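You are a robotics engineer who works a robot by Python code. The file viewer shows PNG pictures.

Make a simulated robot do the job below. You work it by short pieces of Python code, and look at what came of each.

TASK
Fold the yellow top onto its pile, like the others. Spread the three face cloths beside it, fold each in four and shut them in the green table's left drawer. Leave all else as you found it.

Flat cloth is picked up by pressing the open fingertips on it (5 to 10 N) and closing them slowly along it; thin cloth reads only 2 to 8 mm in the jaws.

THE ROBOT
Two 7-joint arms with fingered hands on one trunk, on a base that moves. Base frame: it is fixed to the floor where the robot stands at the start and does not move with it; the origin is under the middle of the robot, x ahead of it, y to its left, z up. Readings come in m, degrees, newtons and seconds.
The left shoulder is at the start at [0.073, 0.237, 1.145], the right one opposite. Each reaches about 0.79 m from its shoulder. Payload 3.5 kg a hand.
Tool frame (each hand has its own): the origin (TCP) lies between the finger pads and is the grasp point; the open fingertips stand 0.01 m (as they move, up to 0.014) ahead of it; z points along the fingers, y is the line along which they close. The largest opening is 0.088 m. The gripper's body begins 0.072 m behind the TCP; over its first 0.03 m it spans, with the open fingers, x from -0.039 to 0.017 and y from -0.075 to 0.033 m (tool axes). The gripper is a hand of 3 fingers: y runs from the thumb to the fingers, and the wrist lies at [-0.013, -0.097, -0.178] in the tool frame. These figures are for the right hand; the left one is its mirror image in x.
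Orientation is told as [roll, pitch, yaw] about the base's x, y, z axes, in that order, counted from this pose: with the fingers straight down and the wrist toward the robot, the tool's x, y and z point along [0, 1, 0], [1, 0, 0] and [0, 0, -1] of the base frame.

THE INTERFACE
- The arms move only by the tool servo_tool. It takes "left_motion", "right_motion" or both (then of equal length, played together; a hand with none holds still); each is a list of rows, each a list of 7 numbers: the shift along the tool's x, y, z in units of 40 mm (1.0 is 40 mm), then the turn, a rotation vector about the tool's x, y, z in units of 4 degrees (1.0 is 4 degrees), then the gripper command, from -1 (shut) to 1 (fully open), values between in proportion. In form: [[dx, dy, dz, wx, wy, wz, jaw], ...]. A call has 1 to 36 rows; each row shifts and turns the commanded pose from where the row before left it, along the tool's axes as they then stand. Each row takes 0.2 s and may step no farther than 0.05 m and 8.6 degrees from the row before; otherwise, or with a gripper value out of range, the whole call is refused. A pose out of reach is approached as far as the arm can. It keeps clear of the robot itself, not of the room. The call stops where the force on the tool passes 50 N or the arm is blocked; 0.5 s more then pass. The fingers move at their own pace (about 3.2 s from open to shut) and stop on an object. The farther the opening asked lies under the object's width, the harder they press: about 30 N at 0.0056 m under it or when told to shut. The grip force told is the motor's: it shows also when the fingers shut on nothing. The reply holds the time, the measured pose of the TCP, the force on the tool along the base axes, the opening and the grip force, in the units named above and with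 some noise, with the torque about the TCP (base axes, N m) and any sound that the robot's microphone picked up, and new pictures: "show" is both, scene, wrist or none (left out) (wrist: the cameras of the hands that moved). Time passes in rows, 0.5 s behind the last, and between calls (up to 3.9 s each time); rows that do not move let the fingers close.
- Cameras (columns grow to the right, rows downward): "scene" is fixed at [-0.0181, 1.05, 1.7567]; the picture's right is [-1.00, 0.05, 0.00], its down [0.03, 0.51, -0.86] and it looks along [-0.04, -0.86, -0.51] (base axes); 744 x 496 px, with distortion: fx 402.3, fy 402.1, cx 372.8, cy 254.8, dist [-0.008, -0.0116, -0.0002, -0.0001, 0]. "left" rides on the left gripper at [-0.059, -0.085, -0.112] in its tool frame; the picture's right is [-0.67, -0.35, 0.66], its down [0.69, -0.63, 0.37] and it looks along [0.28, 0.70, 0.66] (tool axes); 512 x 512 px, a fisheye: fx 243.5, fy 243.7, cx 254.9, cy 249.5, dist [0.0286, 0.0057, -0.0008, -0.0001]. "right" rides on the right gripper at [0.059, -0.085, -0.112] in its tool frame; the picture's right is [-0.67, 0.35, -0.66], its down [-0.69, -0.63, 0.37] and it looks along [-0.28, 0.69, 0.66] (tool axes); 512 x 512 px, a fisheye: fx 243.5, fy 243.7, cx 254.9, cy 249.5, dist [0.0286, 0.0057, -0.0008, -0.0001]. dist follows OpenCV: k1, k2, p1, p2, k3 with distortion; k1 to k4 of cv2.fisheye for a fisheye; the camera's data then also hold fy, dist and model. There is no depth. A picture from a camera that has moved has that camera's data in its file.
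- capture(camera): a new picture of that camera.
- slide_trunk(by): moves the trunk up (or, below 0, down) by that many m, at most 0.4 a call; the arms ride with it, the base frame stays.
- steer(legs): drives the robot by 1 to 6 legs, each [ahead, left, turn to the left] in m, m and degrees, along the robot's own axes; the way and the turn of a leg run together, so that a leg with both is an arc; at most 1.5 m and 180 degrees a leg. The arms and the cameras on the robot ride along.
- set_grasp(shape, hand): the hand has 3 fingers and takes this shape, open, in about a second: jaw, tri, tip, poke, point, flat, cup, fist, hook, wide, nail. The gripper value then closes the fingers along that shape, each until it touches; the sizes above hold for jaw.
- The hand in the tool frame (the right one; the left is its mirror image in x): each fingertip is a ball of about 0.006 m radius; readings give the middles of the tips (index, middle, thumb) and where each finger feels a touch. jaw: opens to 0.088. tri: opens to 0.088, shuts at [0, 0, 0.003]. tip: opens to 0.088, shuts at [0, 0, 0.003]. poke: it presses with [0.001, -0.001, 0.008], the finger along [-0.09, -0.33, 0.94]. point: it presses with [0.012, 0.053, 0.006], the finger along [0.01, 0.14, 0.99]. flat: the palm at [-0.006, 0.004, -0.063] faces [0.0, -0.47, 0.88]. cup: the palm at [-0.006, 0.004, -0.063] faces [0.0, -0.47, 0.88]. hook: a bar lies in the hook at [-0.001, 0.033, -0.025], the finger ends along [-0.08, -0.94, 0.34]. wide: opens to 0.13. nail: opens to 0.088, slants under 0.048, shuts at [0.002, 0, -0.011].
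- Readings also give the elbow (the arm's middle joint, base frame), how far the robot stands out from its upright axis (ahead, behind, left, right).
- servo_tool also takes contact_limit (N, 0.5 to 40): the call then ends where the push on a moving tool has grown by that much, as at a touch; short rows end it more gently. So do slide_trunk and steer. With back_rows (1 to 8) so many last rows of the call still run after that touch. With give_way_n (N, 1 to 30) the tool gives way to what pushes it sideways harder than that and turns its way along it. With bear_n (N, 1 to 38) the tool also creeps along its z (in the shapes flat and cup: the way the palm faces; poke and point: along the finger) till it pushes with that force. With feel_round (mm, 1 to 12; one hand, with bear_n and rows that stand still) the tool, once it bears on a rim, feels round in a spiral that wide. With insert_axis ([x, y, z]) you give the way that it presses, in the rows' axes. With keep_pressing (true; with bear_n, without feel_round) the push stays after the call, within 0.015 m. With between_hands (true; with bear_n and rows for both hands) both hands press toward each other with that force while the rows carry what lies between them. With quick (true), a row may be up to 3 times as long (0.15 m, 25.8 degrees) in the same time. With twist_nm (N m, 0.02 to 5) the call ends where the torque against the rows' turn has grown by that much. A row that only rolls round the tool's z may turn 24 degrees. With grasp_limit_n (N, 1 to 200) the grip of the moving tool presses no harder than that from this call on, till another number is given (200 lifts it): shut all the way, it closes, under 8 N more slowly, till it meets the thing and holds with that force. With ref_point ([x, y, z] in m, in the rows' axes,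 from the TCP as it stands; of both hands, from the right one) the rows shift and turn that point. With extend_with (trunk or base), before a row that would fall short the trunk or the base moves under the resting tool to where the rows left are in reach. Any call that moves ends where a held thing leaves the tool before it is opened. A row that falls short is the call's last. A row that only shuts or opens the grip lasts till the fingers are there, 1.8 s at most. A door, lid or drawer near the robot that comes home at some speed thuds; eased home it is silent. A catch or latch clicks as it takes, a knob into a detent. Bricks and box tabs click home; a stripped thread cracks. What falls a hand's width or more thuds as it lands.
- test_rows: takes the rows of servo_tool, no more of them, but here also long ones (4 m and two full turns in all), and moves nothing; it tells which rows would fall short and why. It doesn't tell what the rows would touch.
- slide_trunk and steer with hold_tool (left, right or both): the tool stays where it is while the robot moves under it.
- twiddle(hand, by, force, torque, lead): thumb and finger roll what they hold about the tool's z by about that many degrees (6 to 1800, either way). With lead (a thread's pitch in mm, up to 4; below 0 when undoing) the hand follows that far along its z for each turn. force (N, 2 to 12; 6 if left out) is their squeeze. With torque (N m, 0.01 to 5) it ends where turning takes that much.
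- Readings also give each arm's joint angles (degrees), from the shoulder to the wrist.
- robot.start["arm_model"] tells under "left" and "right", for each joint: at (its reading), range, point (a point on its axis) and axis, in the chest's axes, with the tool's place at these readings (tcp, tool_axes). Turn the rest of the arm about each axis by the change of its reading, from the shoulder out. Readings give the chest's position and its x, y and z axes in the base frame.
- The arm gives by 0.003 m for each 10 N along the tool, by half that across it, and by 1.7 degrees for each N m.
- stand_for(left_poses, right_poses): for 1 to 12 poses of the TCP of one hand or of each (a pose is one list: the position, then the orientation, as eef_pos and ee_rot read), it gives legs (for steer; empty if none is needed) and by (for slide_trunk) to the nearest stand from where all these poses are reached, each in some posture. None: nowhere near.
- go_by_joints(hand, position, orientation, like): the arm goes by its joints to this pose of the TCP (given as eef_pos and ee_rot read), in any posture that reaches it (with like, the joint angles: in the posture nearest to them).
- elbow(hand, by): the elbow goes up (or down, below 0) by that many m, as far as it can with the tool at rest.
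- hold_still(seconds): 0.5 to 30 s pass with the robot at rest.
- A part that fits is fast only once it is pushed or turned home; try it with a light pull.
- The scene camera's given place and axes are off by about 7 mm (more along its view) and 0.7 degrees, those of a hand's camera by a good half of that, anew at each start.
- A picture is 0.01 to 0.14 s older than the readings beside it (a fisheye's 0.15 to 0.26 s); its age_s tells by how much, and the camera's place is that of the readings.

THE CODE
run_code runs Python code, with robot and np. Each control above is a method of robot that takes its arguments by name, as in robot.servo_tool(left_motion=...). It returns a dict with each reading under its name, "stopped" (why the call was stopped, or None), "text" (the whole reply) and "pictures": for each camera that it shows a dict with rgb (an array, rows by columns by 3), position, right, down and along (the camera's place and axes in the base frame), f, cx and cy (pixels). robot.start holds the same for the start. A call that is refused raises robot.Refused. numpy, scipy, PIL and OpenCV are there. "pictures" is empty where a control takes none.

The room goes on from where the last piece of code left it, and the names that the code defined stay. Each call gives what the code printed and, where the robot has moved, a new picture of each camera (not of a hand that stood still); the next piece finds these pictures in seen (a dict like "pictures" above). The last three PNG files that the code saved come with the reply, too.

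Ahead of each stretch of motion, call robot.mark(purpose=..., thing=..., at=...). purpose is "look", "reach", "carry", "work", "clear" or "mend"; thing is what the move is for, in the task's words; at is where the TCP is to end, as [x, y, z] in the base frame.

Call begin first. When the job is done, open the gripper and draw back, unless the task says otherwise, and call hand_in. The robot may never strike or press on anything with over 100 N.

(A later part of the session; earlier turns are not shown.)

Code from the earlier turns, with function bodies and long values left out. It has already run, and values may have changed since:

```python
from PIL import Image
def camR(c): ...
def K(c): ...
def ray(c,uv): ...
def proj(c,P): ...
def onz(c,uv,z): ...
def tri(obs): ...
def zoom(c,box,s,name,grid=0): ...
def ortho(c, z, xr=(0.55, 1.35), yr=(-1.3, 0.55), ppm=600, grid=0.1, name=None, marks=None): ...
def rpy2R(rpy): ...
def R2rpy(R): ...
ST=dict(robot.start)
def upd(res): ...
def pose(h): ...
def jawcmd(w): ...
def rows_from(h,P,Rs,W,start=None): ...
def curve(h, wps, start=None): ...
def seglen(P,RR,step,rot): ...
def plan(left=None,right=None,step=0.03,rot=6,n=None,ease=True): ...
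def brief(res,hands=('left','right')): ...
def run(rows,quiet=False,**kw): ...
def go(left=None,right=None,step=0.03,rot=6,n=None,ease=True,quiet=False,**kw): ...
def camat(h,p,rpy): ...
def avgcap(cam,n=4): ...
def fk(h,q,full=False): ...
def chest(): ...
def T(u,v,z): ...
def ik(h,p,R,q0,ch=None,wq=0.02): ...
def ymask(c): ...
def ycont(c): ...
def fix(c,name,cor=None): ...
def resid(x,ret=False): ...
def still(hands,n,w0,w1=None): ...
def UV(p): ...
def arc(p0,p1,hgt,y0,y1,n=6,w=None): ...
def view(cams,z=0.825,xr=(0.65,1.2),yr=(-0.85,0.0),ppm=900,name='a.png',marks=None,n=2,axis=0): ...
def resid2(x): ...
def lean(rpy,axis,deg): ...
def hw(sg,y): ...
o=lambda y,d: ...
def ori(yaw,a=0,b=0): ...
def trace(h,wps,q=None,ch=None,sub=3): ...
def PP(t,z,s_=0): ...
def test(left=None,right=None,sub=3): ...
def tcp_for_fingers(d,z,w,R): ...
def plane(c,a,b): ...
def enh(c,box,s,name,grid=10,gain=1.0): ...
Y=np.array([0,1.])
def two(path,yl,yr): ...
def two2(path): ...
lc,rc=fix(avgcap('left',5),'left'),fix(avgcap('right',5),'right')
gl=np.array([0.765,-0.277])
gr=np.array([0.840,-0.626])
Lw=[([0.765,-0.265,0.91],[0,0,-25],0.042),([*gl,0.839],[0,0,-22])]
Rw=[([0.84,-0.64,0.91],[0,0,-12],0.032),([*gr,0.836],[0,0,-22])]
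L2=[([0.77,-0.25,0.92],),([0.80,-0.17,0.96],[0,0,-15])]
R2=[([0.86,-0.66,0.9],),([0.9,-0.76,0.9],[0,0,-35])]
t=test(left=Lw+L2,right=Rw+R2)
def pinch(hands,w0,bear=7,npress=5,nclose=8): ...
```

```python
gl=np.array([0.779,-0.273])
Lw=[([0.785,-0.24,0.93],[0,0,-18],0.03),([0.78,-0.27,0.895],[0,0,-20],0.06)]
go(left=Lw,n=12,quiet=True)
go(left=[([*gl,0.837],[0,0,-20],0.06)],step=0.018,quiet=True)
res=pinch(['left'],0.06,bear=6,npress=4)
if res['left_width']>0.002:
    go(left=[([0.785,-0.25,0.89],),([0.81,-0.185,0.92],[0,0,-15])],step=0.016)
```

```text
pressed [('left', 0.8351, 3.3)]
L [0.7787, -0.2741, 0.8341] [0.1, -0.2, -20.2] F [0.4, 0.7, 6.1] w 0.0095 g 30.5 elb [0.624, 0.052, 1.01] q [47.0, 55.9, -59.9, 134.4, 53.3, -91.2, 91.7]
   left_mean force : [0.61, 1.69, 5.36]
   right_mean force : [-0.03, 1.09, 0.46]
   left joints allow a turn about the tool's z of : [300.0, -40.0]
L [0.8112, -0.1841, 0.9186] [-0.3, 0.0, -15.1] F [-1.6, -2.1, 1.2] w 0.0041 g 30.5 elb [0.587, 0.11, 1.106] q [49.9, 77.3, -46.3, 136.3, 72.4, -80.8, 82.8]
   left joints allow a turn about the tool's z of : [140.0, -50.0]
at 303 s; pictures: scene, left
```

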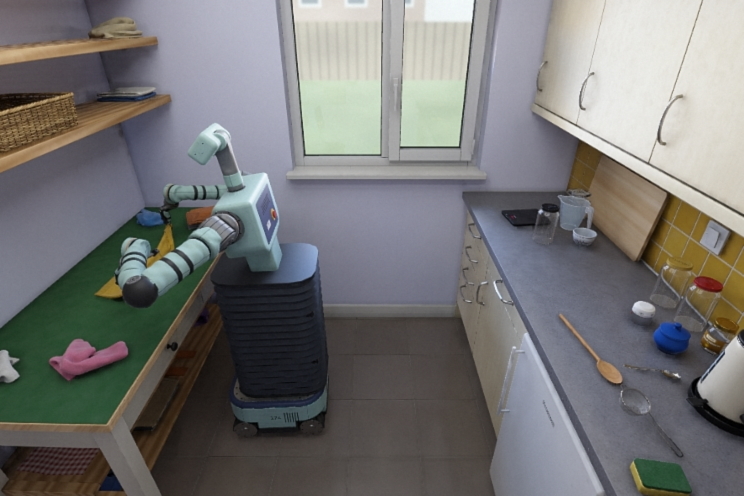

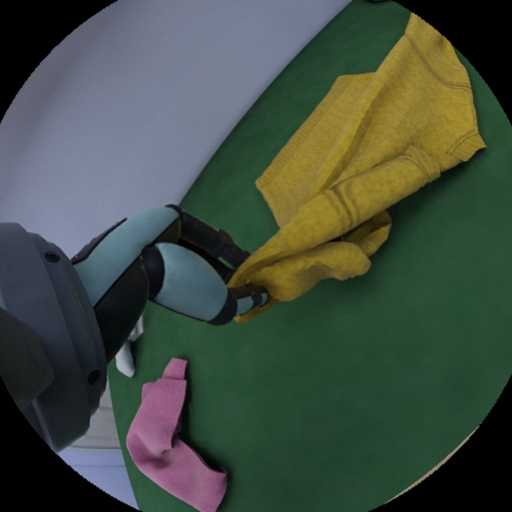

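```python
go(left=[([0.75,-0.18,0.9],),([0.715,-0.2,0.85],[0,0,-30])],right=[([0.88,-0.765,0.88],),([0.86,-0.765,0.86],[0,0,-40])],step=0.016)
run(still(['left'],5,0.004,0.04),quiet=True)
go(left=[([0.715,-0.19,0.89],None),([0.78,-0.2,0.98],[0,0,-42],0.035)],step=0.022)
cs=view(['left'],ppm=1500,xr=(0.62,1.1),yr=(-0.8,-0.15),z=0.83,axis=1)
```

```text
L [0.7616, -0.1804, 0.9063] [-0.4, 0.0, -15.1] F [-1.0, -2.0, -0.3] w 0.0041 g 30.0 elb [0.521, 0.052, 0.932] q [18.5, 46.1, -10.0, 144.1, 78.1, -117.5, 74.1]
R [0.88, -0.7652, 0.8799] [-0.2, 0.0, -35.0] F [-0.3, 2.4, 0.9] w 0.001 g 30.1 elb [0.561, -0.884, 1.011] q [30.1, 62.2, -20.4, 114.7, 68.1, -111.5, 107.9]
   left hand out of reach, approached as far as the arm can : row 5 (row 5: joint 4 at its end (1 is at the shoulder); short by 0.014 m and 0.0 degrees)
   left joints allow a turn about the tool's z of : [300.0, 0.0]
   right joints allow a turn about the tool's z of : [40.0, -180.0]
L [0.7619, -0.18, 0.9059] [-0.3, 0.1, -15.1] F [-0.4, 0.2, -0.2] w 0.0388 g 0.1 elb [0.518, 0.028, 0.909] q [17.6, 39.8, -6.9, 144.2, 79.5, -124.0, 72.6]
   left hand out of reach, approached as far as the arm can : row 1 (row 1: joint 4 at its end (1 is at the shoulder); short by 0.015 m and 0.0 degrees)
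   left joints allow a turn about the tool's z of : [300.0, 0.0]
at 308 s; pictures: scene, right, left, a.png
```

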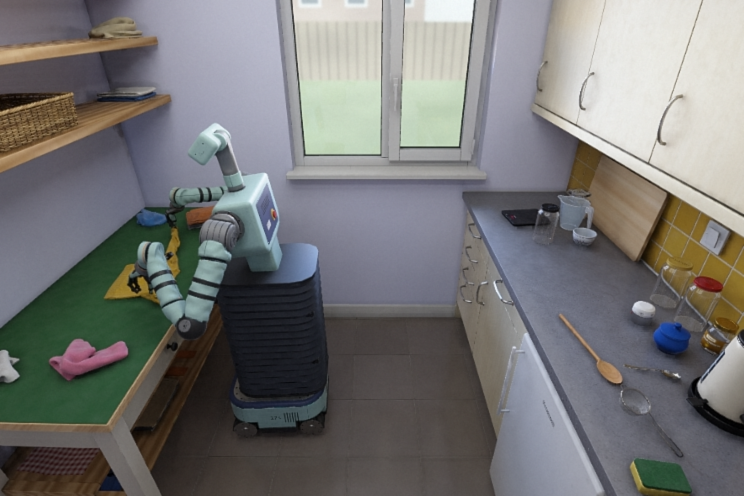

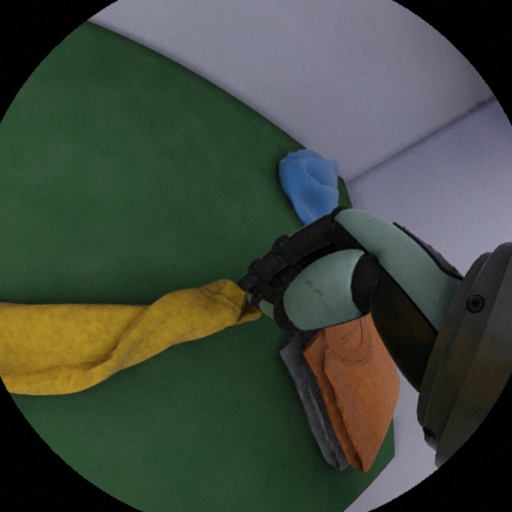

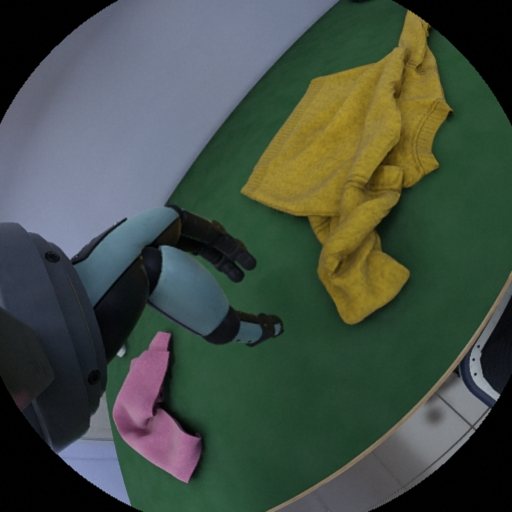

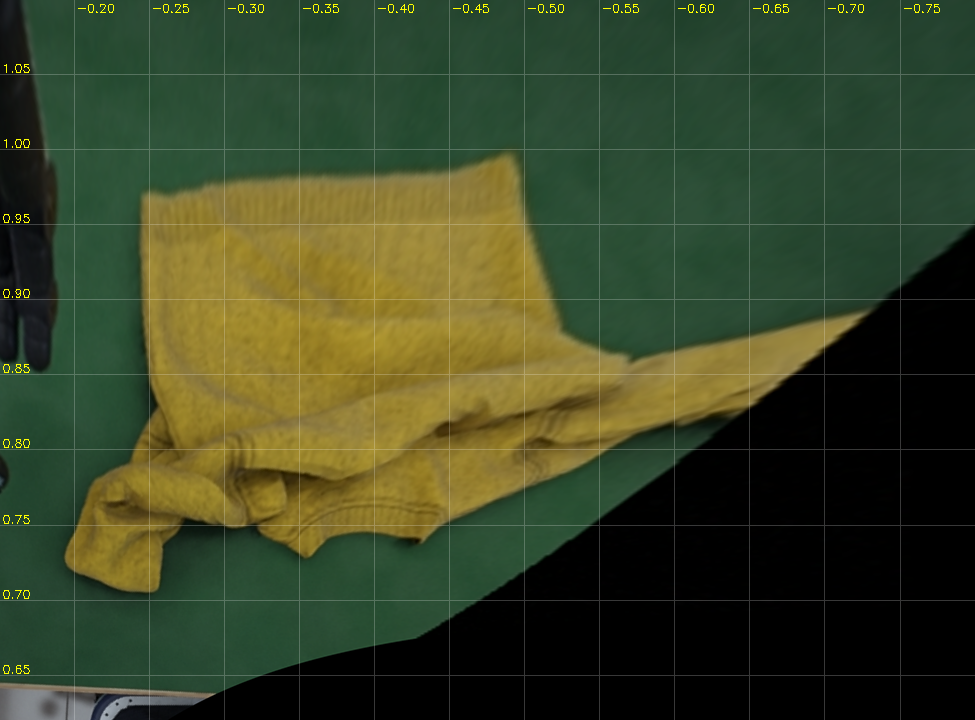

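```python
class Halt(Exception): pass
def short(res): return any('out of reach' in k for k in res)
_run0=run
def run(rows,quiet=False,**kw):
    res=_run0(rows,quiet,**kw)
    if short(res):
        if quiet: brief(res,list(rows))
        raise Halt('fell short')
    return res
def go(left=None,right=None,step=0.03,rot=6,n=None,ease=True,quiet=False,check=True,**kw):
    rows=plan(left,right,step,rot,n,ease)
    if check:
        N=len(next(iter(rows.values())))
        if N<=36: t=robot.test_rows(**{h+'_motion':v for h,v in rows.items()}); ok='every row' in t['text']
        else: t=test(left,right); ok=t['ok']
        if not ok: print(t['text'].split('\n')[0:2]); raise Halt('test failed')
    res=run(rows,quiet,**kw)
    if res['stopped'] and 'contact_limit' not in kw: raise Halt(res['stopped'])
    return res
go(right=[([0.875,-0.755,0.848],[0,0,-35],0.0)],step=0.015,quiet=True)
run(still(['right'],6,0.001,0.036),quiet=True)
go(right=[([0.875,-0.755,0.89],None),([0.86,-0.6,0.95],[0,0,25])],left=[([0.82,-0.24,0.95],[0,0,-35],0.035)],step=0.025)
res=upd(robot.steer(legs=[[-0.04,0,0]])); brief(res); print(res['robot x, y, heading'])
cs=view(['left','right'],ppm=1800,xr=(0.68,0.9),yr=(-0.6,-0.17),z=0.835,axis=0)
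```

```text
L [0.8202, -0.2398, 0.9491] [0.0, 0.5, -34.7] F [-2.2, 0.7, 0.2] w 0.0347 g 0.0 elb [0.615, -0.0, 0.943] q [37.8, 37.6, -13.0, 130.1, 92.1, -123.1, 61.0]
R [0.8593, -0.6002, 0.95] [-0.2, 0.0, 25.3] F [1.1, -1.2, -0.8] w 0.033 g 0.0 elb [0.609, -0.862, 1.021] q [41.9, 58.2, -21.8, 124.2, 86.4, -98.3, 59.8]
   left joints allow a turn about the tool's z of : [110.0, -60.0]
   right joints allow a turn about the tool's z of : [70.0, -110.0]
L [0.7794, -0.2399, 0.9495] [0.0, 0.4, -34.7] F [0.0, 0.9, -0.2] w 0.0347 g 0.0 elb [0.575, -0.001, 0.942] q [37.7, 37.5, -13.0, 130.0, 92.0, -123.1, 60.9]
R [0.8184, -0.6006, 0.9507] [-0.2, -0.1, 25.2] F [0.3, 0.3, 0.5] w 0.033 g 0.0 elb [0.569, -0.862, 1.021] q [41.9, 58.2, -21.7, 124.1, 86.4, -98.3, 59.8]
[0.3391, -0.3951, 0.1]
at 317 s; pictures: scene, right, left, a.png
```

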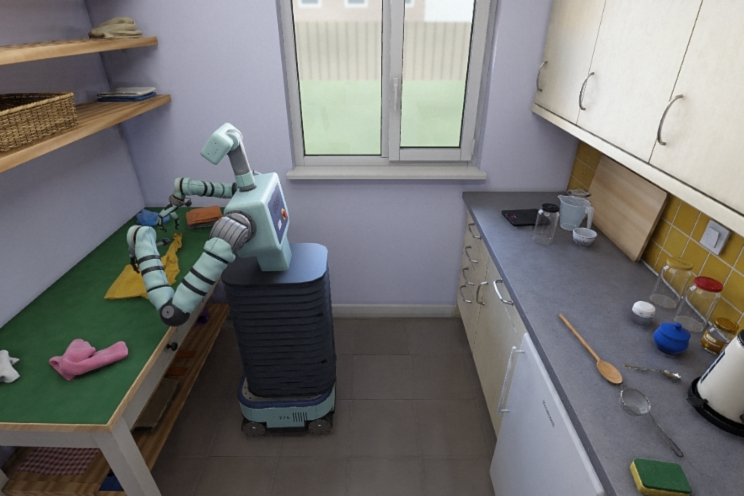

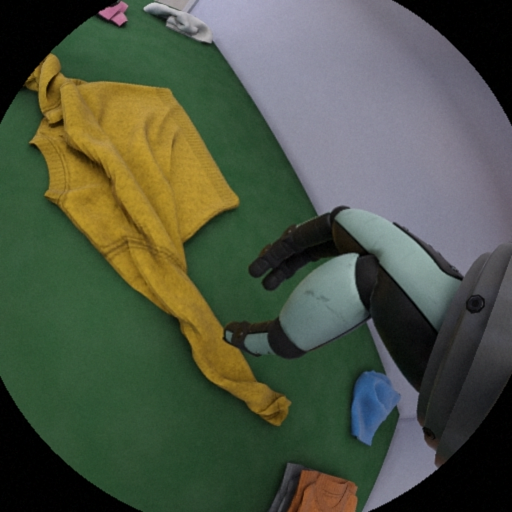

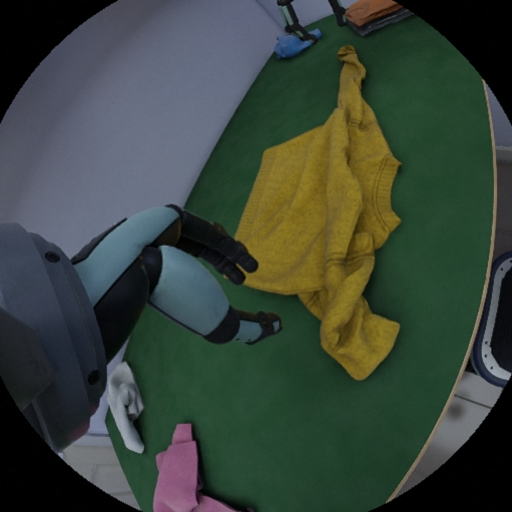

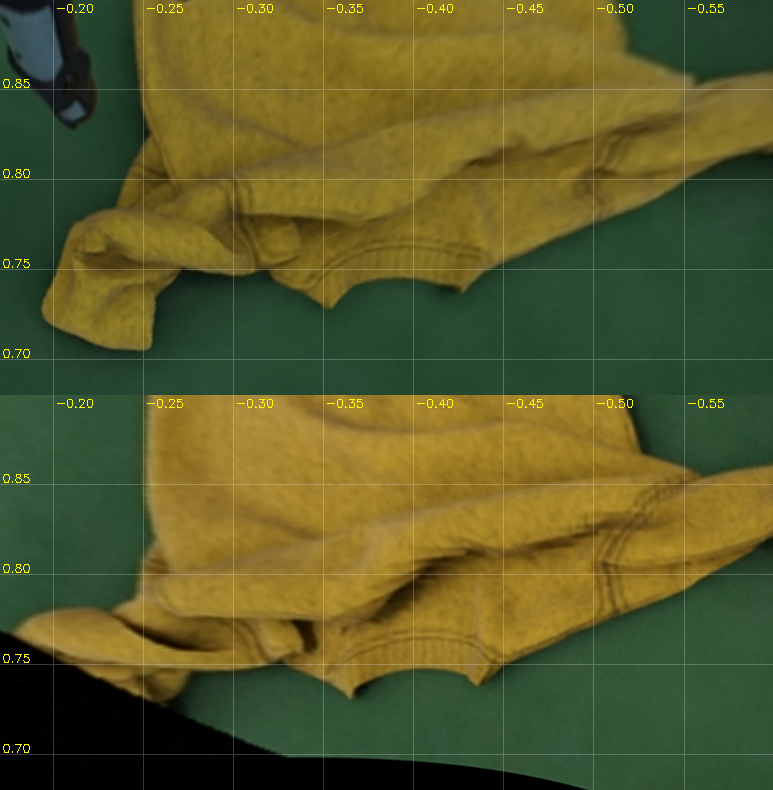

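```python
gl=np.array([0.755,-0.304]); gr=np.array([0.785,-0.508])
robot.mark(purpose='mend',thing='yellow top shoulders',at=[*gl,0.836])
go(left=[([0.755,-0.295,0.89],[0,0,-25],0.03),([*gl,0.837],[0,0,-22])],right=[([0.787,-0.52,0.89],[0,0,25],0.03),([*gr,0.836],[0,0,25])],step=0.02,quiet=True)
res=pinch(['left','right'],0.03,bear=7,npress=5)
go(left=[([0.77,-0.305,0.9],),([0.83,-0.315,0.99],lean([0,0,-22],Y,-12))],right=[([0.79,-0.53,0.9],),([0.83,-0.555,0.99],lean([0,0,22],Y,-12))],step=0.018);
```

```text
pressed [('left', 0.8373, 8.2), ('right', 0.8341, 5.8)]
STOPPED: stopped in row 7 (left hand): the held thing left the tool; the commanded pose is now the measured one
L [0.7557, -0.3039, 0.8331] [0.2, 0.0, -22.1] F [-1.6, 0.7, 5.0] w 0.0034 g 21.5 elb [0.5229, -0.045, 0.882] q [26.8, 27.2, -33.1, 128.1, 52.8, -110.3, 66.7]
R [0.7868, -0.5083, 0.8337] [-0.2, -0.3, 25.2] F [-0.3, -1.2, 1.0] w 0.0041 g 26.2 elb [0.564, -0.803, 0.941] q [36.2, 42.0, -39.7, 123.7, 57.6, -94.2, 66.7]
   left_mean force : [-0.23, 0.55, 4.97]
   right_mean force : [1.79, 0.47, 6.19]
   left joints allow a turn about the tool's z of : [300.0, -60.0]
   right joints allow a turn about the tool's z of : [80.0, -290.0]
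   stopped in row 7 (left hand) : the held thing left the tool; the commanded pose is now the measured one
L [0.7553, -0.3048, 0.8338] [0.2, -0.1, -22.2] F [-0.2, -1.3, 6.9] w 0.0 g 30.4 elb [0.5229, -0.045, 0.882] q [26.8, 27.1, -33.2, 128.0, 52.7, -110.3, 66.7]
R [0.7871, -0.5077, 0.8325] [0.0, -0.6, 25.2] F [1.2, 0.7, 7.0] w 0.0 g 30.5 elb [0.563, -0.802, 0.94] q [36.0, 41.9, -39.8, 123.4, 57.1, -93.5, 66.3]
   left_mean force : [-0.14, -1.27, 6.88]
   right_mean force : [0.95, 0.79, 7.06]
   left joints allow a turn about the tool's z of : [300.0, -60.0]
   right joints allow a turn about the tool's z of : [80.0, -290.0]
STOPPED: stopped in row 4 (right hand): the held thing left the tool; the commanded pose is now the measured one
L [0.763, -0.3044, 0.8704] [0.2, 0.0, -22.1] F [-1.6, 0.0, 0.0] w 0.0 g 24.3 elb [0.547, -0.055, 0.891] q [31.4, 25.8, -29.7, 129.9, 61.8, -120.5, 71.9]
R [0.788, -0.5212, 0.8692] [-0.1, -0.3, 25.2] F [0.7, -0.8, -0.9] w 0.0 g 27.7 elb [0.573, -0.815, 0.961] q [38.9, 45.6, -36.5, 127.1, 65.5, -98.5, 69.3]
   left joints allow a turn about the tool's z of : [300.0, -50.0]
   right joints allow a turn about the tool's z of : [50.0, -290.0]
   stopped in row 4 (right hand) : the held thing left the tool; the commanded pose is now the measured one
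Traceback (most recent call last):
  File "code68", line 6, in <module>
    go(left=[([0.77,-0.305,0.9],),([0.83,-0.315,0.99],lean([0,0,-22],Y,-12))],right=[([0.79,-0.53,0.9],),([0.83,-0.555,0.99],lean([0,0,22],Y,-12))],step=0.018);
    ~~^^^^^^^^^^^^^^^^^^^^^^^^^^^^^^^^^^^^^^^^^^^^^^^^^^^^^^^^^^^^^^^^^^^^^^^^^^^^^^^^^^^^^^^^^^^^^^^^^^^^^^^^^^^^^^^^^^^^^^^^^^^^^^^^^^^^^^^^^^^^^^^^^^^^^^^^^
  File "code67", line 19, in go
    if res['stopped'] and 'contact_limit' not in kw: raise Halt(res['stopped'])
                                                     ^^^^^^^^^^^^^^^^^^^^^^^^^^
Halt: stopped in row 4 (right hand): the held thing left the tool; the commanded pose is now the measured one
at 329 s; pictures: scene, right, left
```

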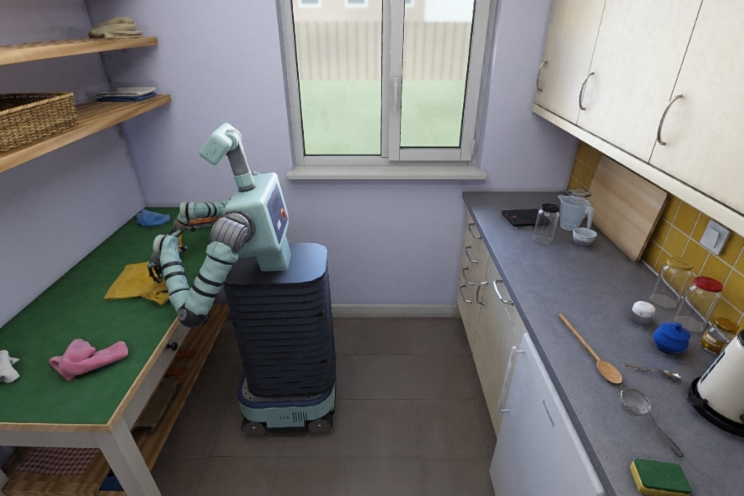

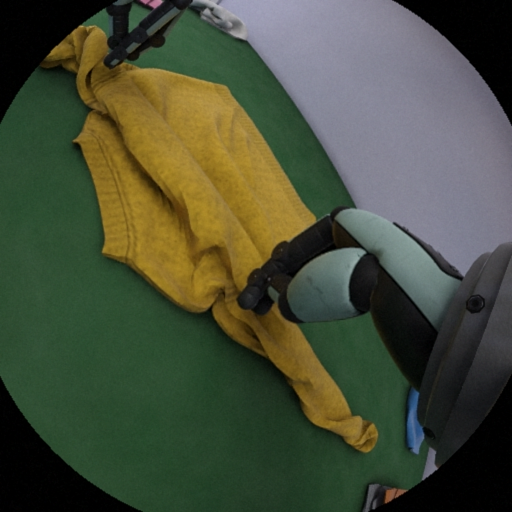

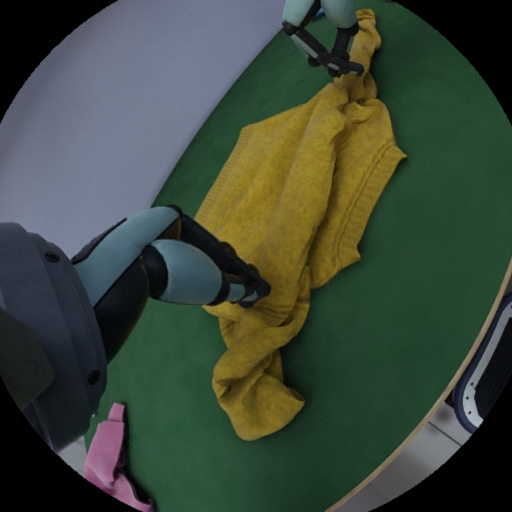

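```python
print(ST['left_fingertips'],ST['right_fingertips'])
go(left=[([0.757,-0.298,0.885],[0,0,-22],0.045)],right=[([0.787,-0.52,0.885],[0,0,25],0.045)],n=9,quiet=True)
cs=view(['left','right'],ppm=1800,xr=(0.68,0.9),yr=(-0.6,-0.17),z=0.835,axis=0)
print(ST['left_fingertips'],ST['right_fingertips'])
```

```text
[[-0.0053, 0.0006, 0.0036], [0.0093, 0.002, 0.0036], [0.0021, 0.0013, 0.0022]] [[0.0055, -0.005, -0.0017], [-0.0087, 0.0003, -0.0005], [0.0022, 0.0176, -0.0085]]
[[-0.0049, 0.0278, 0.0026], [0.0093, 0.0288, 0.0031], [-0.0002, -0.0289, 0.0028]] [[0.0043, 0.028, 0.0033], [-0.0094, 0.0276, 0.0029], [-0.0001, -0.028, 0.0024]]
at 332 s; pictures: scene, right, left, a.png
```

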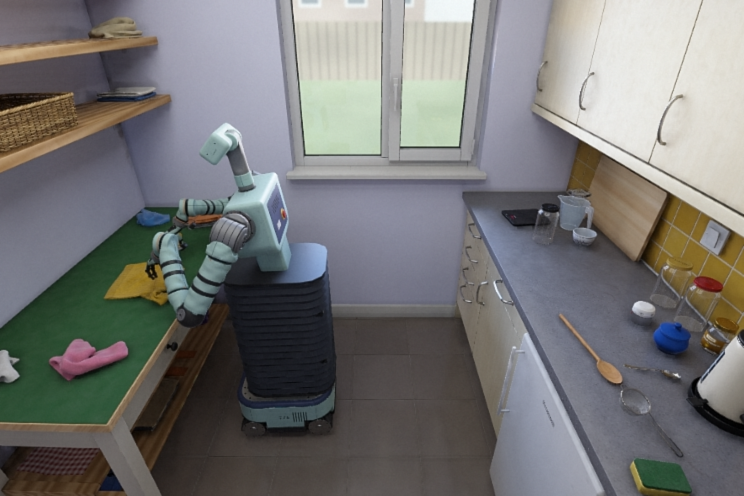

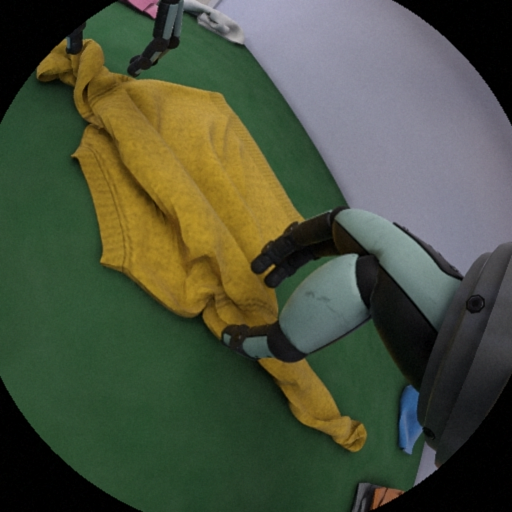

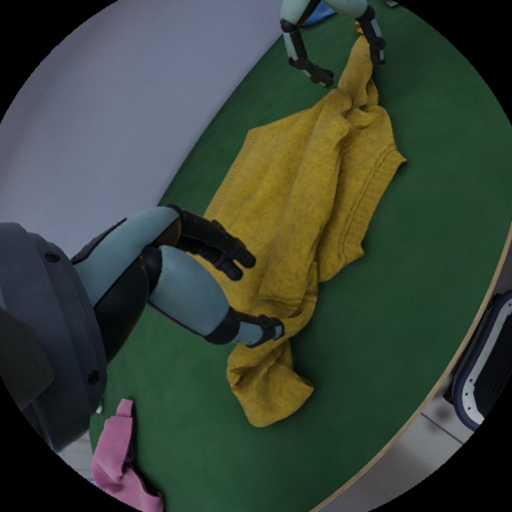

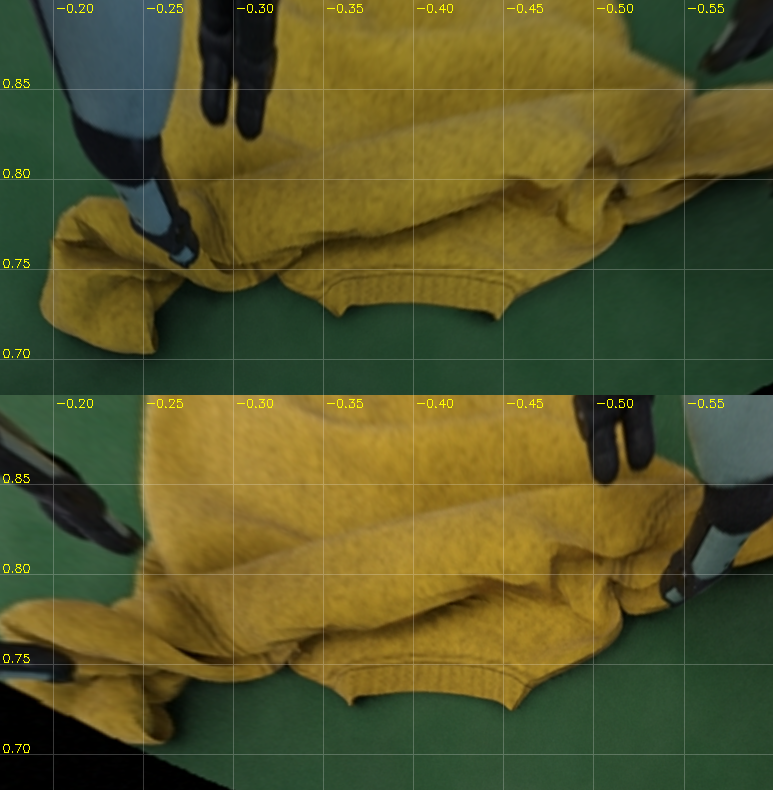

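```python
def pinch(hands,w0,bear=7,npress=5,lim=14,rate=0.0042):
    W={h:(w0[h] if isinstance(w0,dict) else w0) for h in hands}
    r1_=run({h:[[0,0,0,0,0,0,jawcmd(W[h])]]*npress for h in hands},bear_n=bear,quiet=True,grasp_limit_n=lim)
    print('pressed',[(h,r1_[h+'_eef_pos'][2],r1_[h+'_ft_force'][2]) for h in hands])
    nclose=int(np.ceil(max(W.values())/rate))
    res=run({h:[[0,0,0,0,0,0,jawcmd(x)] for x in np.linspace(W[h],0,nclose+1)[1:]]+[[0,0,0,0,0,0,-1]]*2 for h in hands},bear_n=bear,quiet=True)
    k=0
    while res['stopped'] and 'left the tool' in res['stopped'] and k<3:
        n=max(3,int(np.ceil(max(res[h+'_width'] for h in hands)/rate)))
        res=run({h:[[0,0,0,0,0,0,jawcmd(x)] for x in np.linspace(res[h+'_width'],0,n+1)[1:]]+[[0,0,0,0,0,0,-1]] for h in hands},bear_n=bear,quiet=True); k+=1
    for h in hands: print(h,res[h+'_eef_pos'],'w',res[h+'_width'],'g',res[h+'_finger_force'],'Fz',res[h+'_ft_force'][2],'tips',res[h+'_fingertips'])
    return res
go(left=[([0.735,-0.322,0.865],[0,0,-20],0.038),([0.735,-0.322,0.838],),([0.763,-0.328,0.8365],)],right=[([0.762,-0.498,0.865],[0,0,25],0.038),([0.762,-0.498,0.838],),([0.783,-0.487,0.8365],)],step=0.012,quiet=True)
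res=pinch(['left','right'],0.038,bear=7,npress=5)
```

```text
pressed [('left', 0.8366, 7.5), ('right', 0.834, 8.8)]
left [0.7635, -0.3277, 0.8326] w 0.0 g 14.0 Fz 6.5 tips [[-0.0048, 0.0005, 0.0034], [0.0083, 0.0019, 0.0033], [0.0022, -0.0018, 0.0032]]
right [0.7829, -0.4864, 0.833] w 0.0085 g 14.1 Fz 6.8 tips [[0.0041, 0.0098, 0.003], [-0.0094, 0.0088, 0.0033], [0.0006, -0.0039, 0.0]]
at 342 s; pictures: scene, right, left
```

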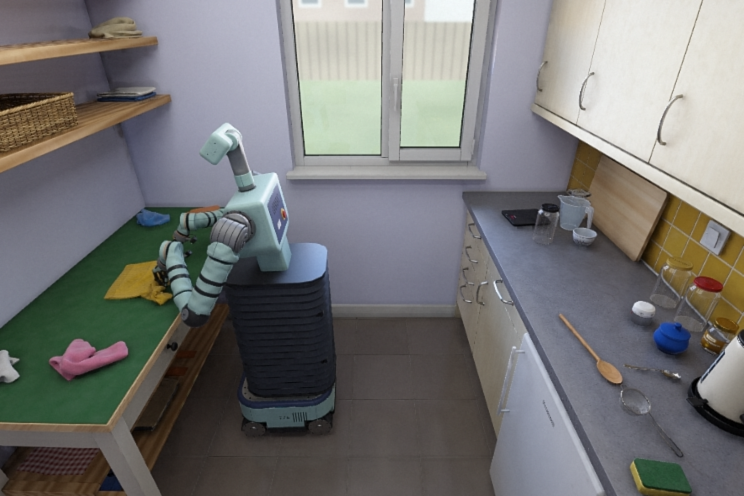

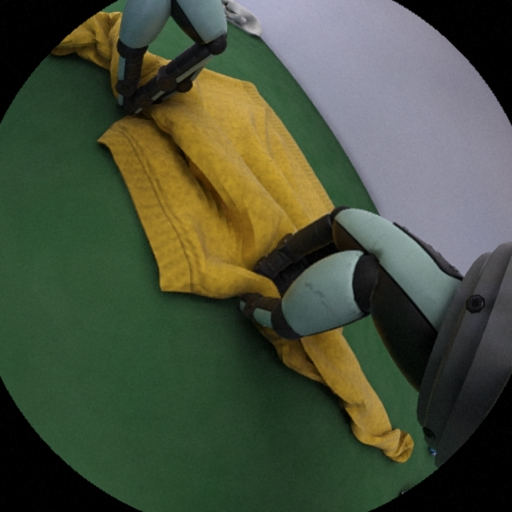

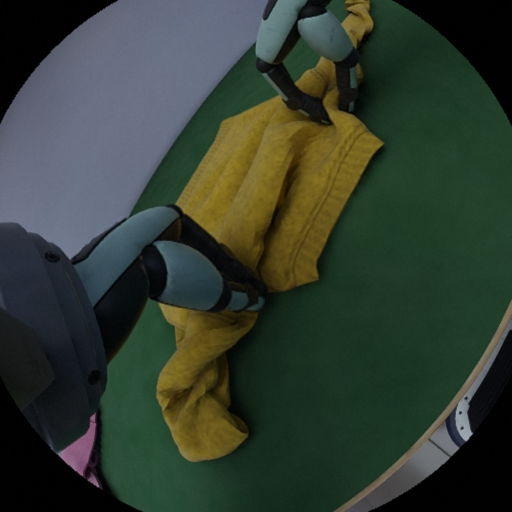

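```python
brief(ST)
lc,rc=fix(avgcap('left',4),'left'),fix(avgcap('right',4),'right')
a=enh(lc,(200,220,340,360),5,None); b=enh(rc,(70,40,210,180),5,None)
Image.fromarray(np.hstack([a,b])).save('a.png')
```

```text
L [0.7635, -0.3277, 0.8326] [-0.1, -0.1, -20.2] F [0.1, 1.5, 6.5] w 0.0 g 14.0 elb [0.54, -0.062, 0.884] q [30.4, 24.5, -36.7, 124.8, 50.8, -111.7, 71.7]
R [0.7829, -0.4864, 0.833] [0.2, 0.0, 24.7] F [0.6, -0.8, 6.8] w 0.0085 g 14.1 elb [0.575, -0.788, 0.939] q [38.6, 39.4, -42.9, 123.1, 56.7, -96.7, 71.1]
   left joints allow a turn about the tool's z of : [300.0, -50.0]
   right joints allow a turn about the tool's z of : [70.0, -290.0]
   left_mean force : [-0.36, 1.19, 5.92]
   right_mean force : [1.0, 0.24, 6.83]
   right_touch : [None, [-0.0103, 0.0039, 0.0095], None]
   left_touch : [[-0.0088, 0.0082, 0.0075], None, None]
   stopped in row 5 (left hand) : the held thing left the tool; the commanded pose is now the measured one
   left hand out of reach, approached as far as the arm can : row 1 (row 1: joint 4 at its end (1 is at the shoulder); short by 0.015 m and 0.0 degrees)
   stopped in row 7 (left hand) : the held thing left the tool; the commanded pose is now the measured one
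   stopped in row 4 (right hand) : the held thing left the tool; the commanded pose is now the measured one
at 342 s; pictures: a.png
```

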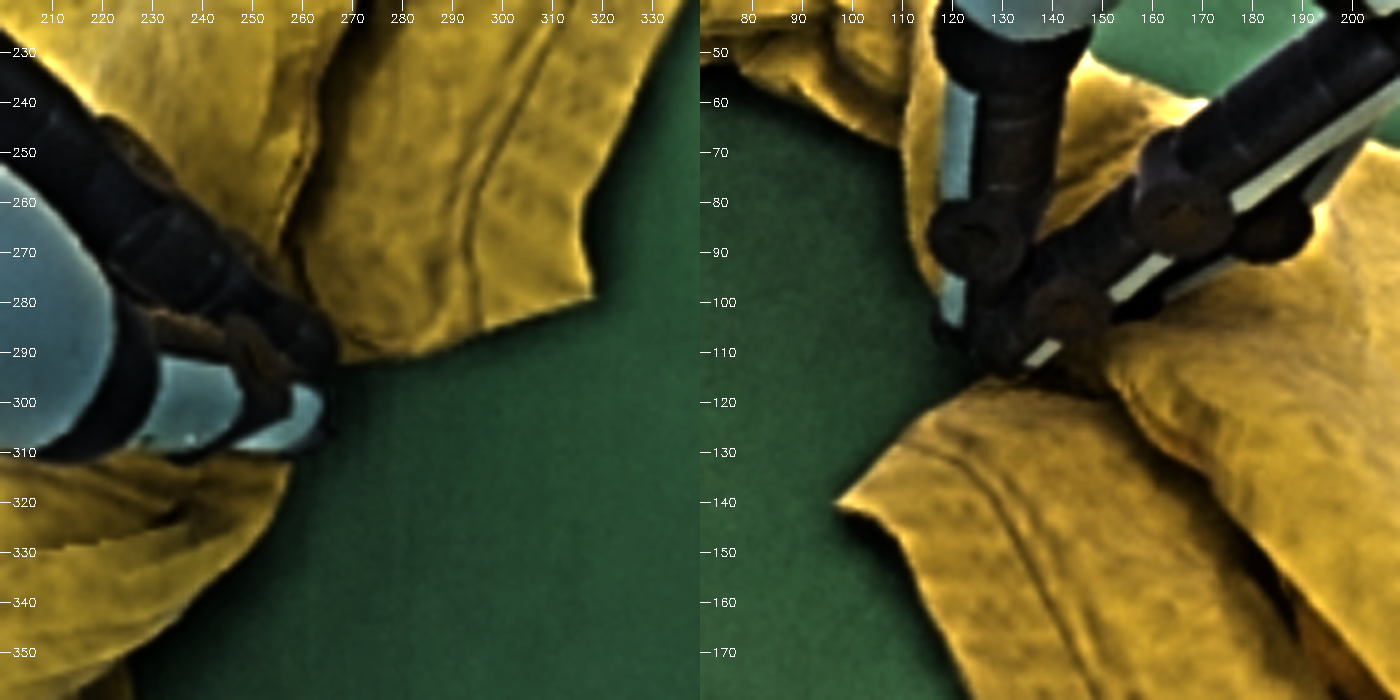

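```python
for k in [k for k in ST if k not in robot.start]: del ST[k]
def upd(res):
    for k,v in res.items():
        if k in robot.start and k!='pictures': ST[k]=v
    return res
go(left=[([0.758,-0.32,0.87],None,0.01),([0.77,-0.29,0.93],[0,0,-35],0.04)],right=[([0.765,-0.505,0.865],None,0.0),([0.705,-0.575,0.865],[0,0,32])],n=10)
cs=view(['left','right'],ppm=1500,xr=(0.65,0.95),yr=(-0.7,-0.17),z=0.835,axis=0)
```

```text
L [0.7691, -0.2913, 0.9294] [0.1, 0.2, -34.7] F [-0.3, -1.2, 1.1] w 0.0388 g 0.1 elb [0.584, -0.034, 0.926] q [39.0, 31.2, -21.9, 130.9, 83.2, -124.0, 66.2]
R [0.7043, -0.576, 0.8633] [-0.2, 0.3, 32.3] F [1.5, 0.5, 0.6] w 0.0085 g 14.3 elb [0.493, -0.886, 0.993] q [22.9, 61.8, -29.9, 142.7, 65.9, -86.2, 60.5]
   left joints allow a turn about the tool's z of : [130.0, -30.0]
   right joints allow a turn about the tool's z of : [10.0, -290.0]
at 344 s; pictures: scene, right, left, a.png
```

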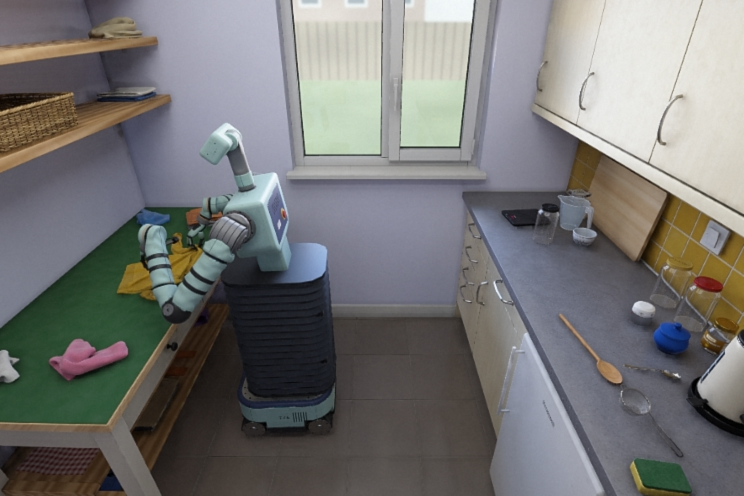

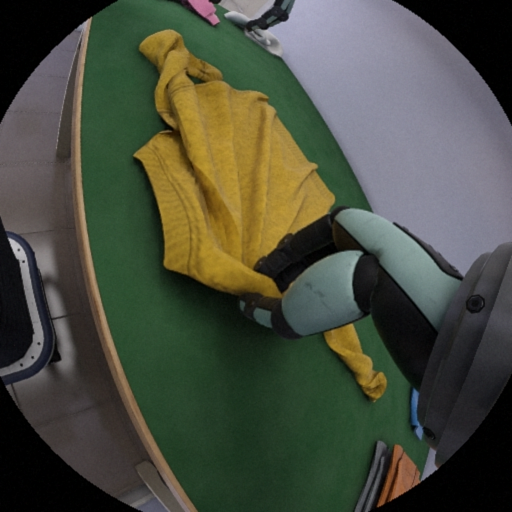

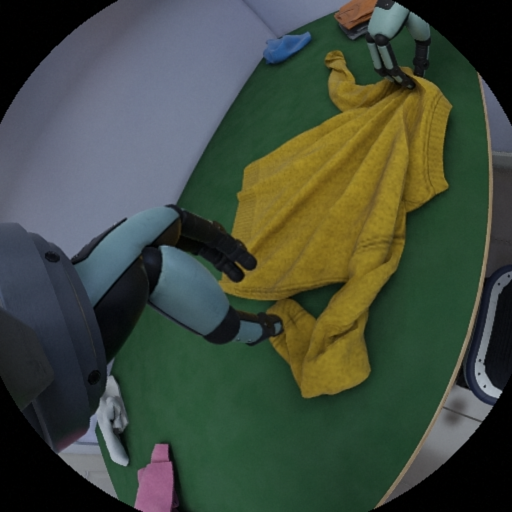

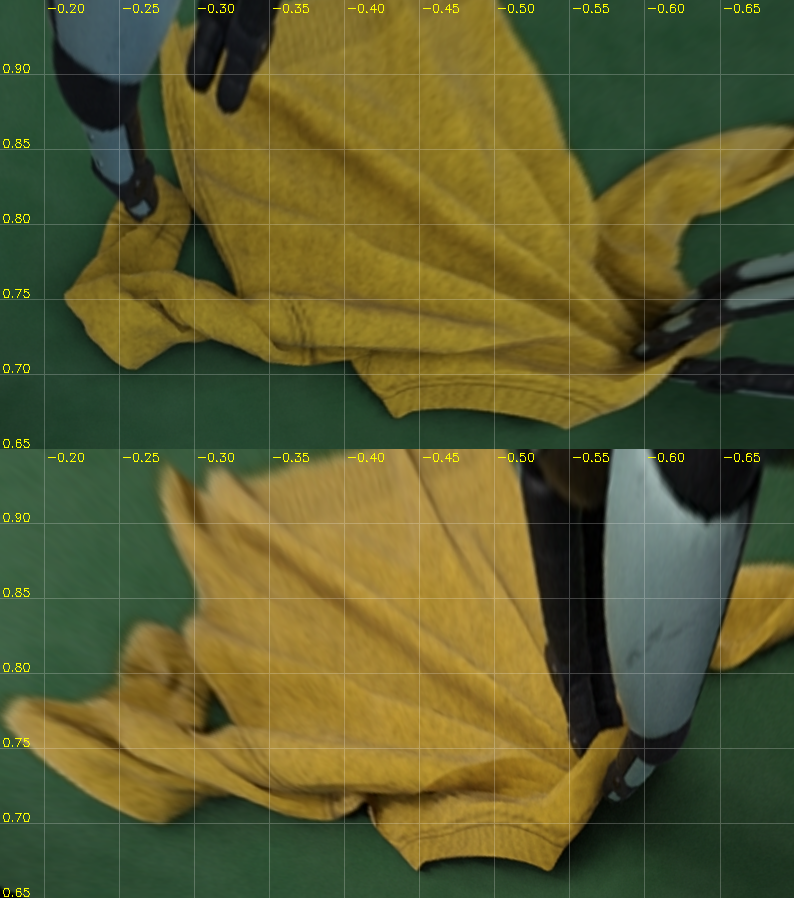

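```python
gl=np.array([0.730,-0.376])
go(left=[([0.74,-0.36,0.885],[0,0,-30],0.035),([*gl,0.837],[0,0,-28])],step=0.016,quiet=True)
res=pinch(['left'],0.035,bear=7,npress=5)
if res['left_width']>0.002:
    go(left=[([0.745,-0.37,0.9],),([0.83,-0.35,1.0],lean([0,0,-25],Y,-12))],right=[([0.73,-0.58,0.9],),([0.83,-0.575,1.0],lean([0,0,25],Y,-12))],step=0.018)
```

```text
pressed [('left', 0.834, 3.9)]
left [0.7307, -0.3773, 0.833] w 0.0109 g 14.3 Fz 6.2 tips [[-0.0042, 0.0113, 0.0021], [0.0087, 0.0097, 0.0022], [-0.0005, -0.0025, 0.0008]]
L [0.8304, -0.3491, 0.9978] [5.1, -10.8, -25.3] F [-1.4, -1.6, 0.4] w 0.0105 g 14.2 elb [0.64, -0.109, 0.95] q [52.6, 19.7, -25.6, 123.5, 68.5, -130.6, 75.3]
R [0.8302, -0.5755, 1.0] [-4.9, -10.7, 25.4] F [0.4, 2.8, 0.5] w 0.0085 g 13.6 elb [0.586, -0.863, 1.051] q [49.0, 61.3, -26.0, 130.3, 78.0, -94.4, 66.6]
   left joints allow a turn about the tool's z of : [150.0, -50.0]
   right joints allow a turn about the tool's z of : [60.0, -140.0]
at 354 s; pictures: scene, right, left
```

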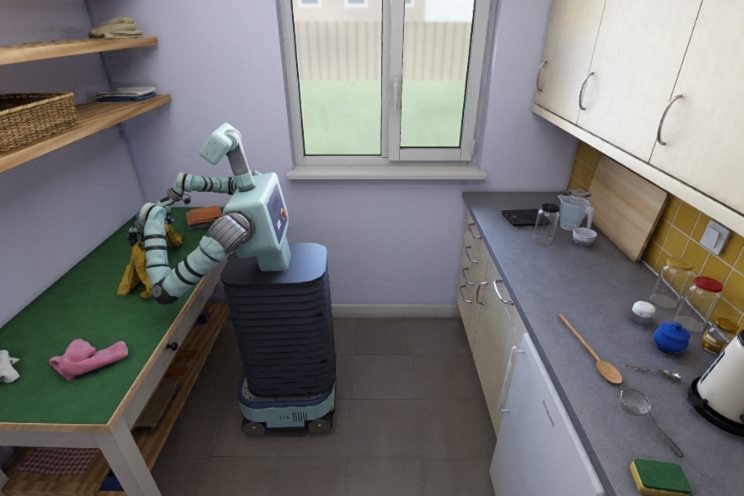

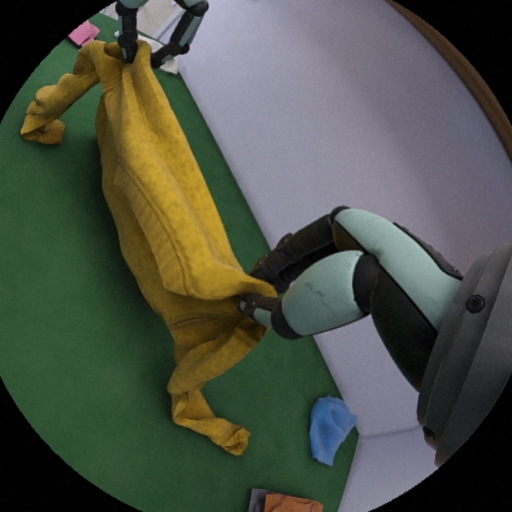

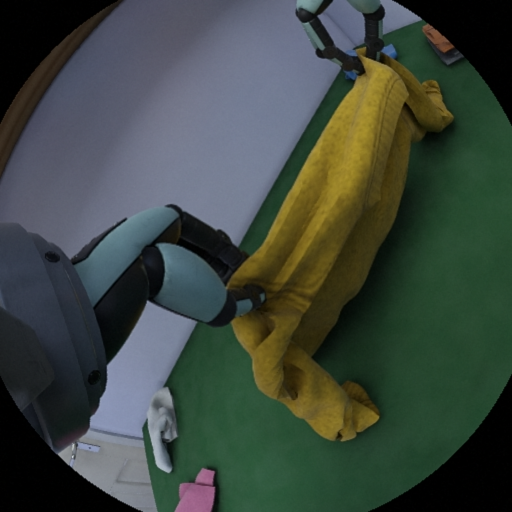

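```python
up=[(0.93,-0.455,0.116,1.14,-30,-25,22),(1.04,-0.45,0.117,1.2,-45,-22,18)]
L2,R2=two2(up); go(left=L2,right=R2,step=0.022)
mid={h:robot.capture(camera=h)['pictures'][h]['rgb'] for h in ('left','right')}
Image.fromarray(np.hstack([mid['left'],mid['right']])).save('b.png')
dn=[(1.07,-0.45,0.117,1.16,-45,-22,18),(1.03,-0.45,0.117,1.08,-40,-22,18),(0.93,-0.45,0.117,0.975,-26,-25,22),(0.81,-0.45,0.117,0.895,-8,-30,28),(0.715,-0.45,0.117,0.848,3,-33,33)]
L2,R2=two2(dn); go(left=L2,right=R2,step=0.022);
```

```text
L [1.0396, -0.3321, 1.2004] [20.7, -40.7, -29.9] F [-0.6, -3.8, 0.7] w 0.0099 g 13.7 elb [0.708, -0.117, 1.083] q [78.5, 25.7, -22.0, 86.9, 37.8, -78.3, 39.3]
R [1.0398, -0.5673, 1.2016] [-17.6, -42.5, 24.6] F [-2.1, 6.7, 1.1] w 0.0075 g 14.1 elb [0.68, -0.77, 1.097] q [73.8, 44.9, -24.4, 92.8, 47.1, -70.8, 43.0]
   left joints allow a turn about the tool's z of : [100.0, -100.0]
   right joints allow a turn about the tool's z of : [140.0, -110.0]
L [0.716, -0.3352, 0.8475] [-1.7, 2.0, -32.9] F [0.4, -1.8, 1.3] w 0.0099 g 14.0 elb [0.522, -0.063, 0.876] q [26.7, 23.6, -34.2, 132.3, 61.1, -116.6, 63.9]
R [0.7147, -0.5672, 0.8487] [1.8, 2.4, 33.2] F [1.0, 2.5, 0.3] w 0.0071 g 13.5 elb [0.508, -0.878, 0.99] q [26.4, 60.2, -33.8, 137.7, 67.5, -84.3, 58.6]
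   left joints allow a turn about the tool's z of : [300.0, -50.0]
   right joints allow a turn about the tool's z of : [50.0, -290.0]
at 366 s; pictures: scene, right, left, b.png
```

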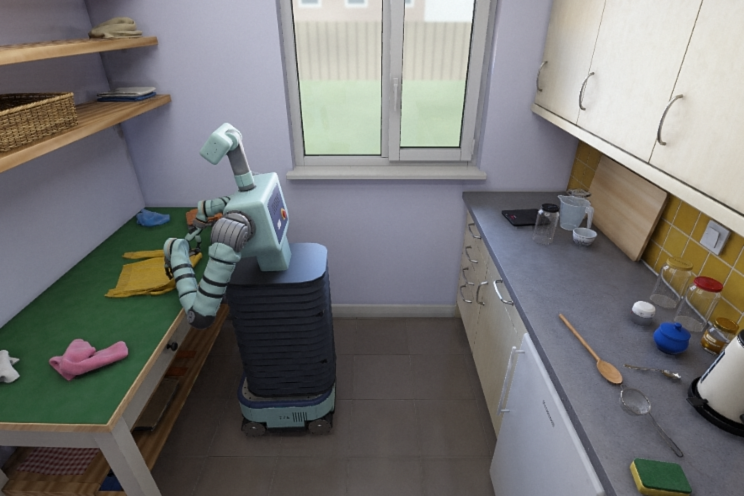

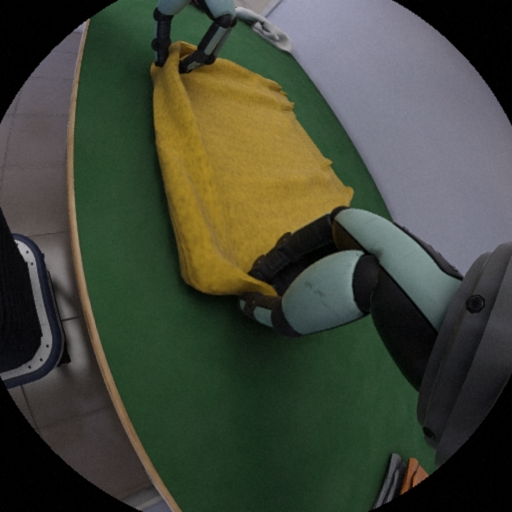

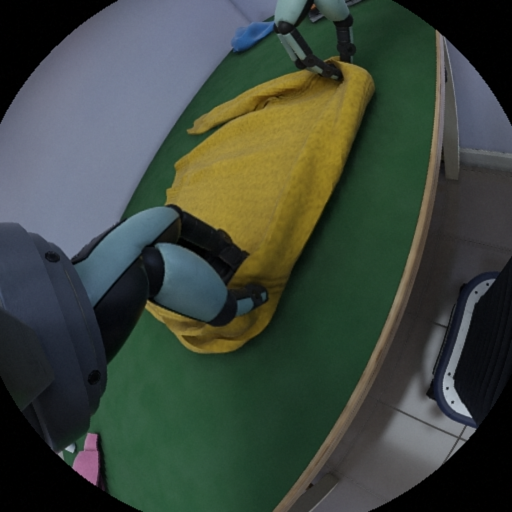

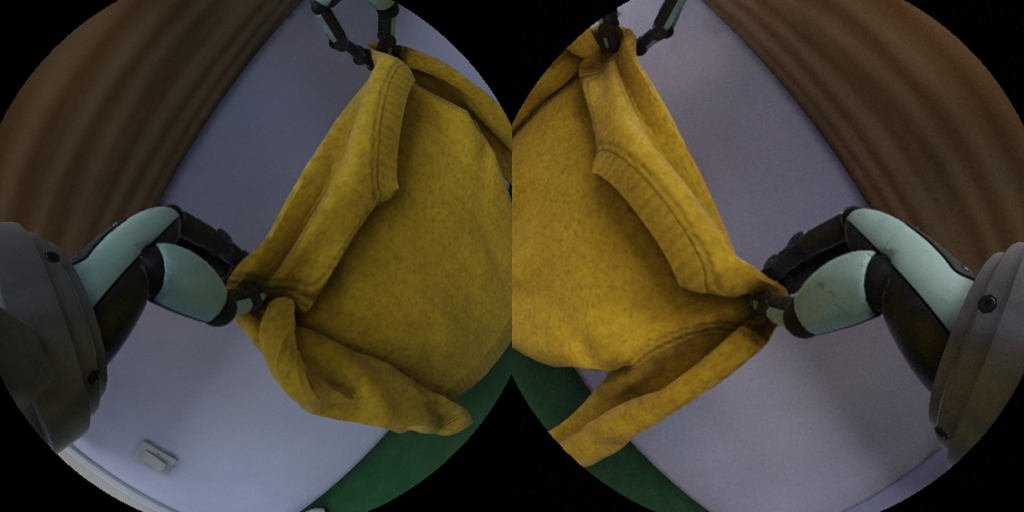

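```python
L2,R2=two2([(0.72,-0.45,0.119,0.885,20,-33,33),(0.735,-0.45,0.12,0.91,48,-33,33)])
go(left=L2,right=R2,step=0.012,rot=5);
```

```text
L [0.7347, -0.33, 0.9091] [-31.0, 38.6, -44.1] F [-1.7, -3.3, 0.5] w 0.0099 g 14.0 elb [0.646, -0.058, 0.98] q [55.1, 31.2, -33.9, 100.5, 129.6, -133.6, 89.4]
R [0.735, -0.5697, 0.91] [31.1, 38.5, 44.3] F [0.8, 2.5, -1.5] w 0.0071 g 14.9 elb [0.618, -0.842, 1.066] q [59.0, 59.3, -47.5, 104.8, 134.1, -108.1, 63.2]
   left joints allow a turn about the tool's z of : [70.0, -90.0]
   right joints allow a turn about the tool's z of : [100.0, -50.0]
at 369 s; pictures: scene, right, left
```

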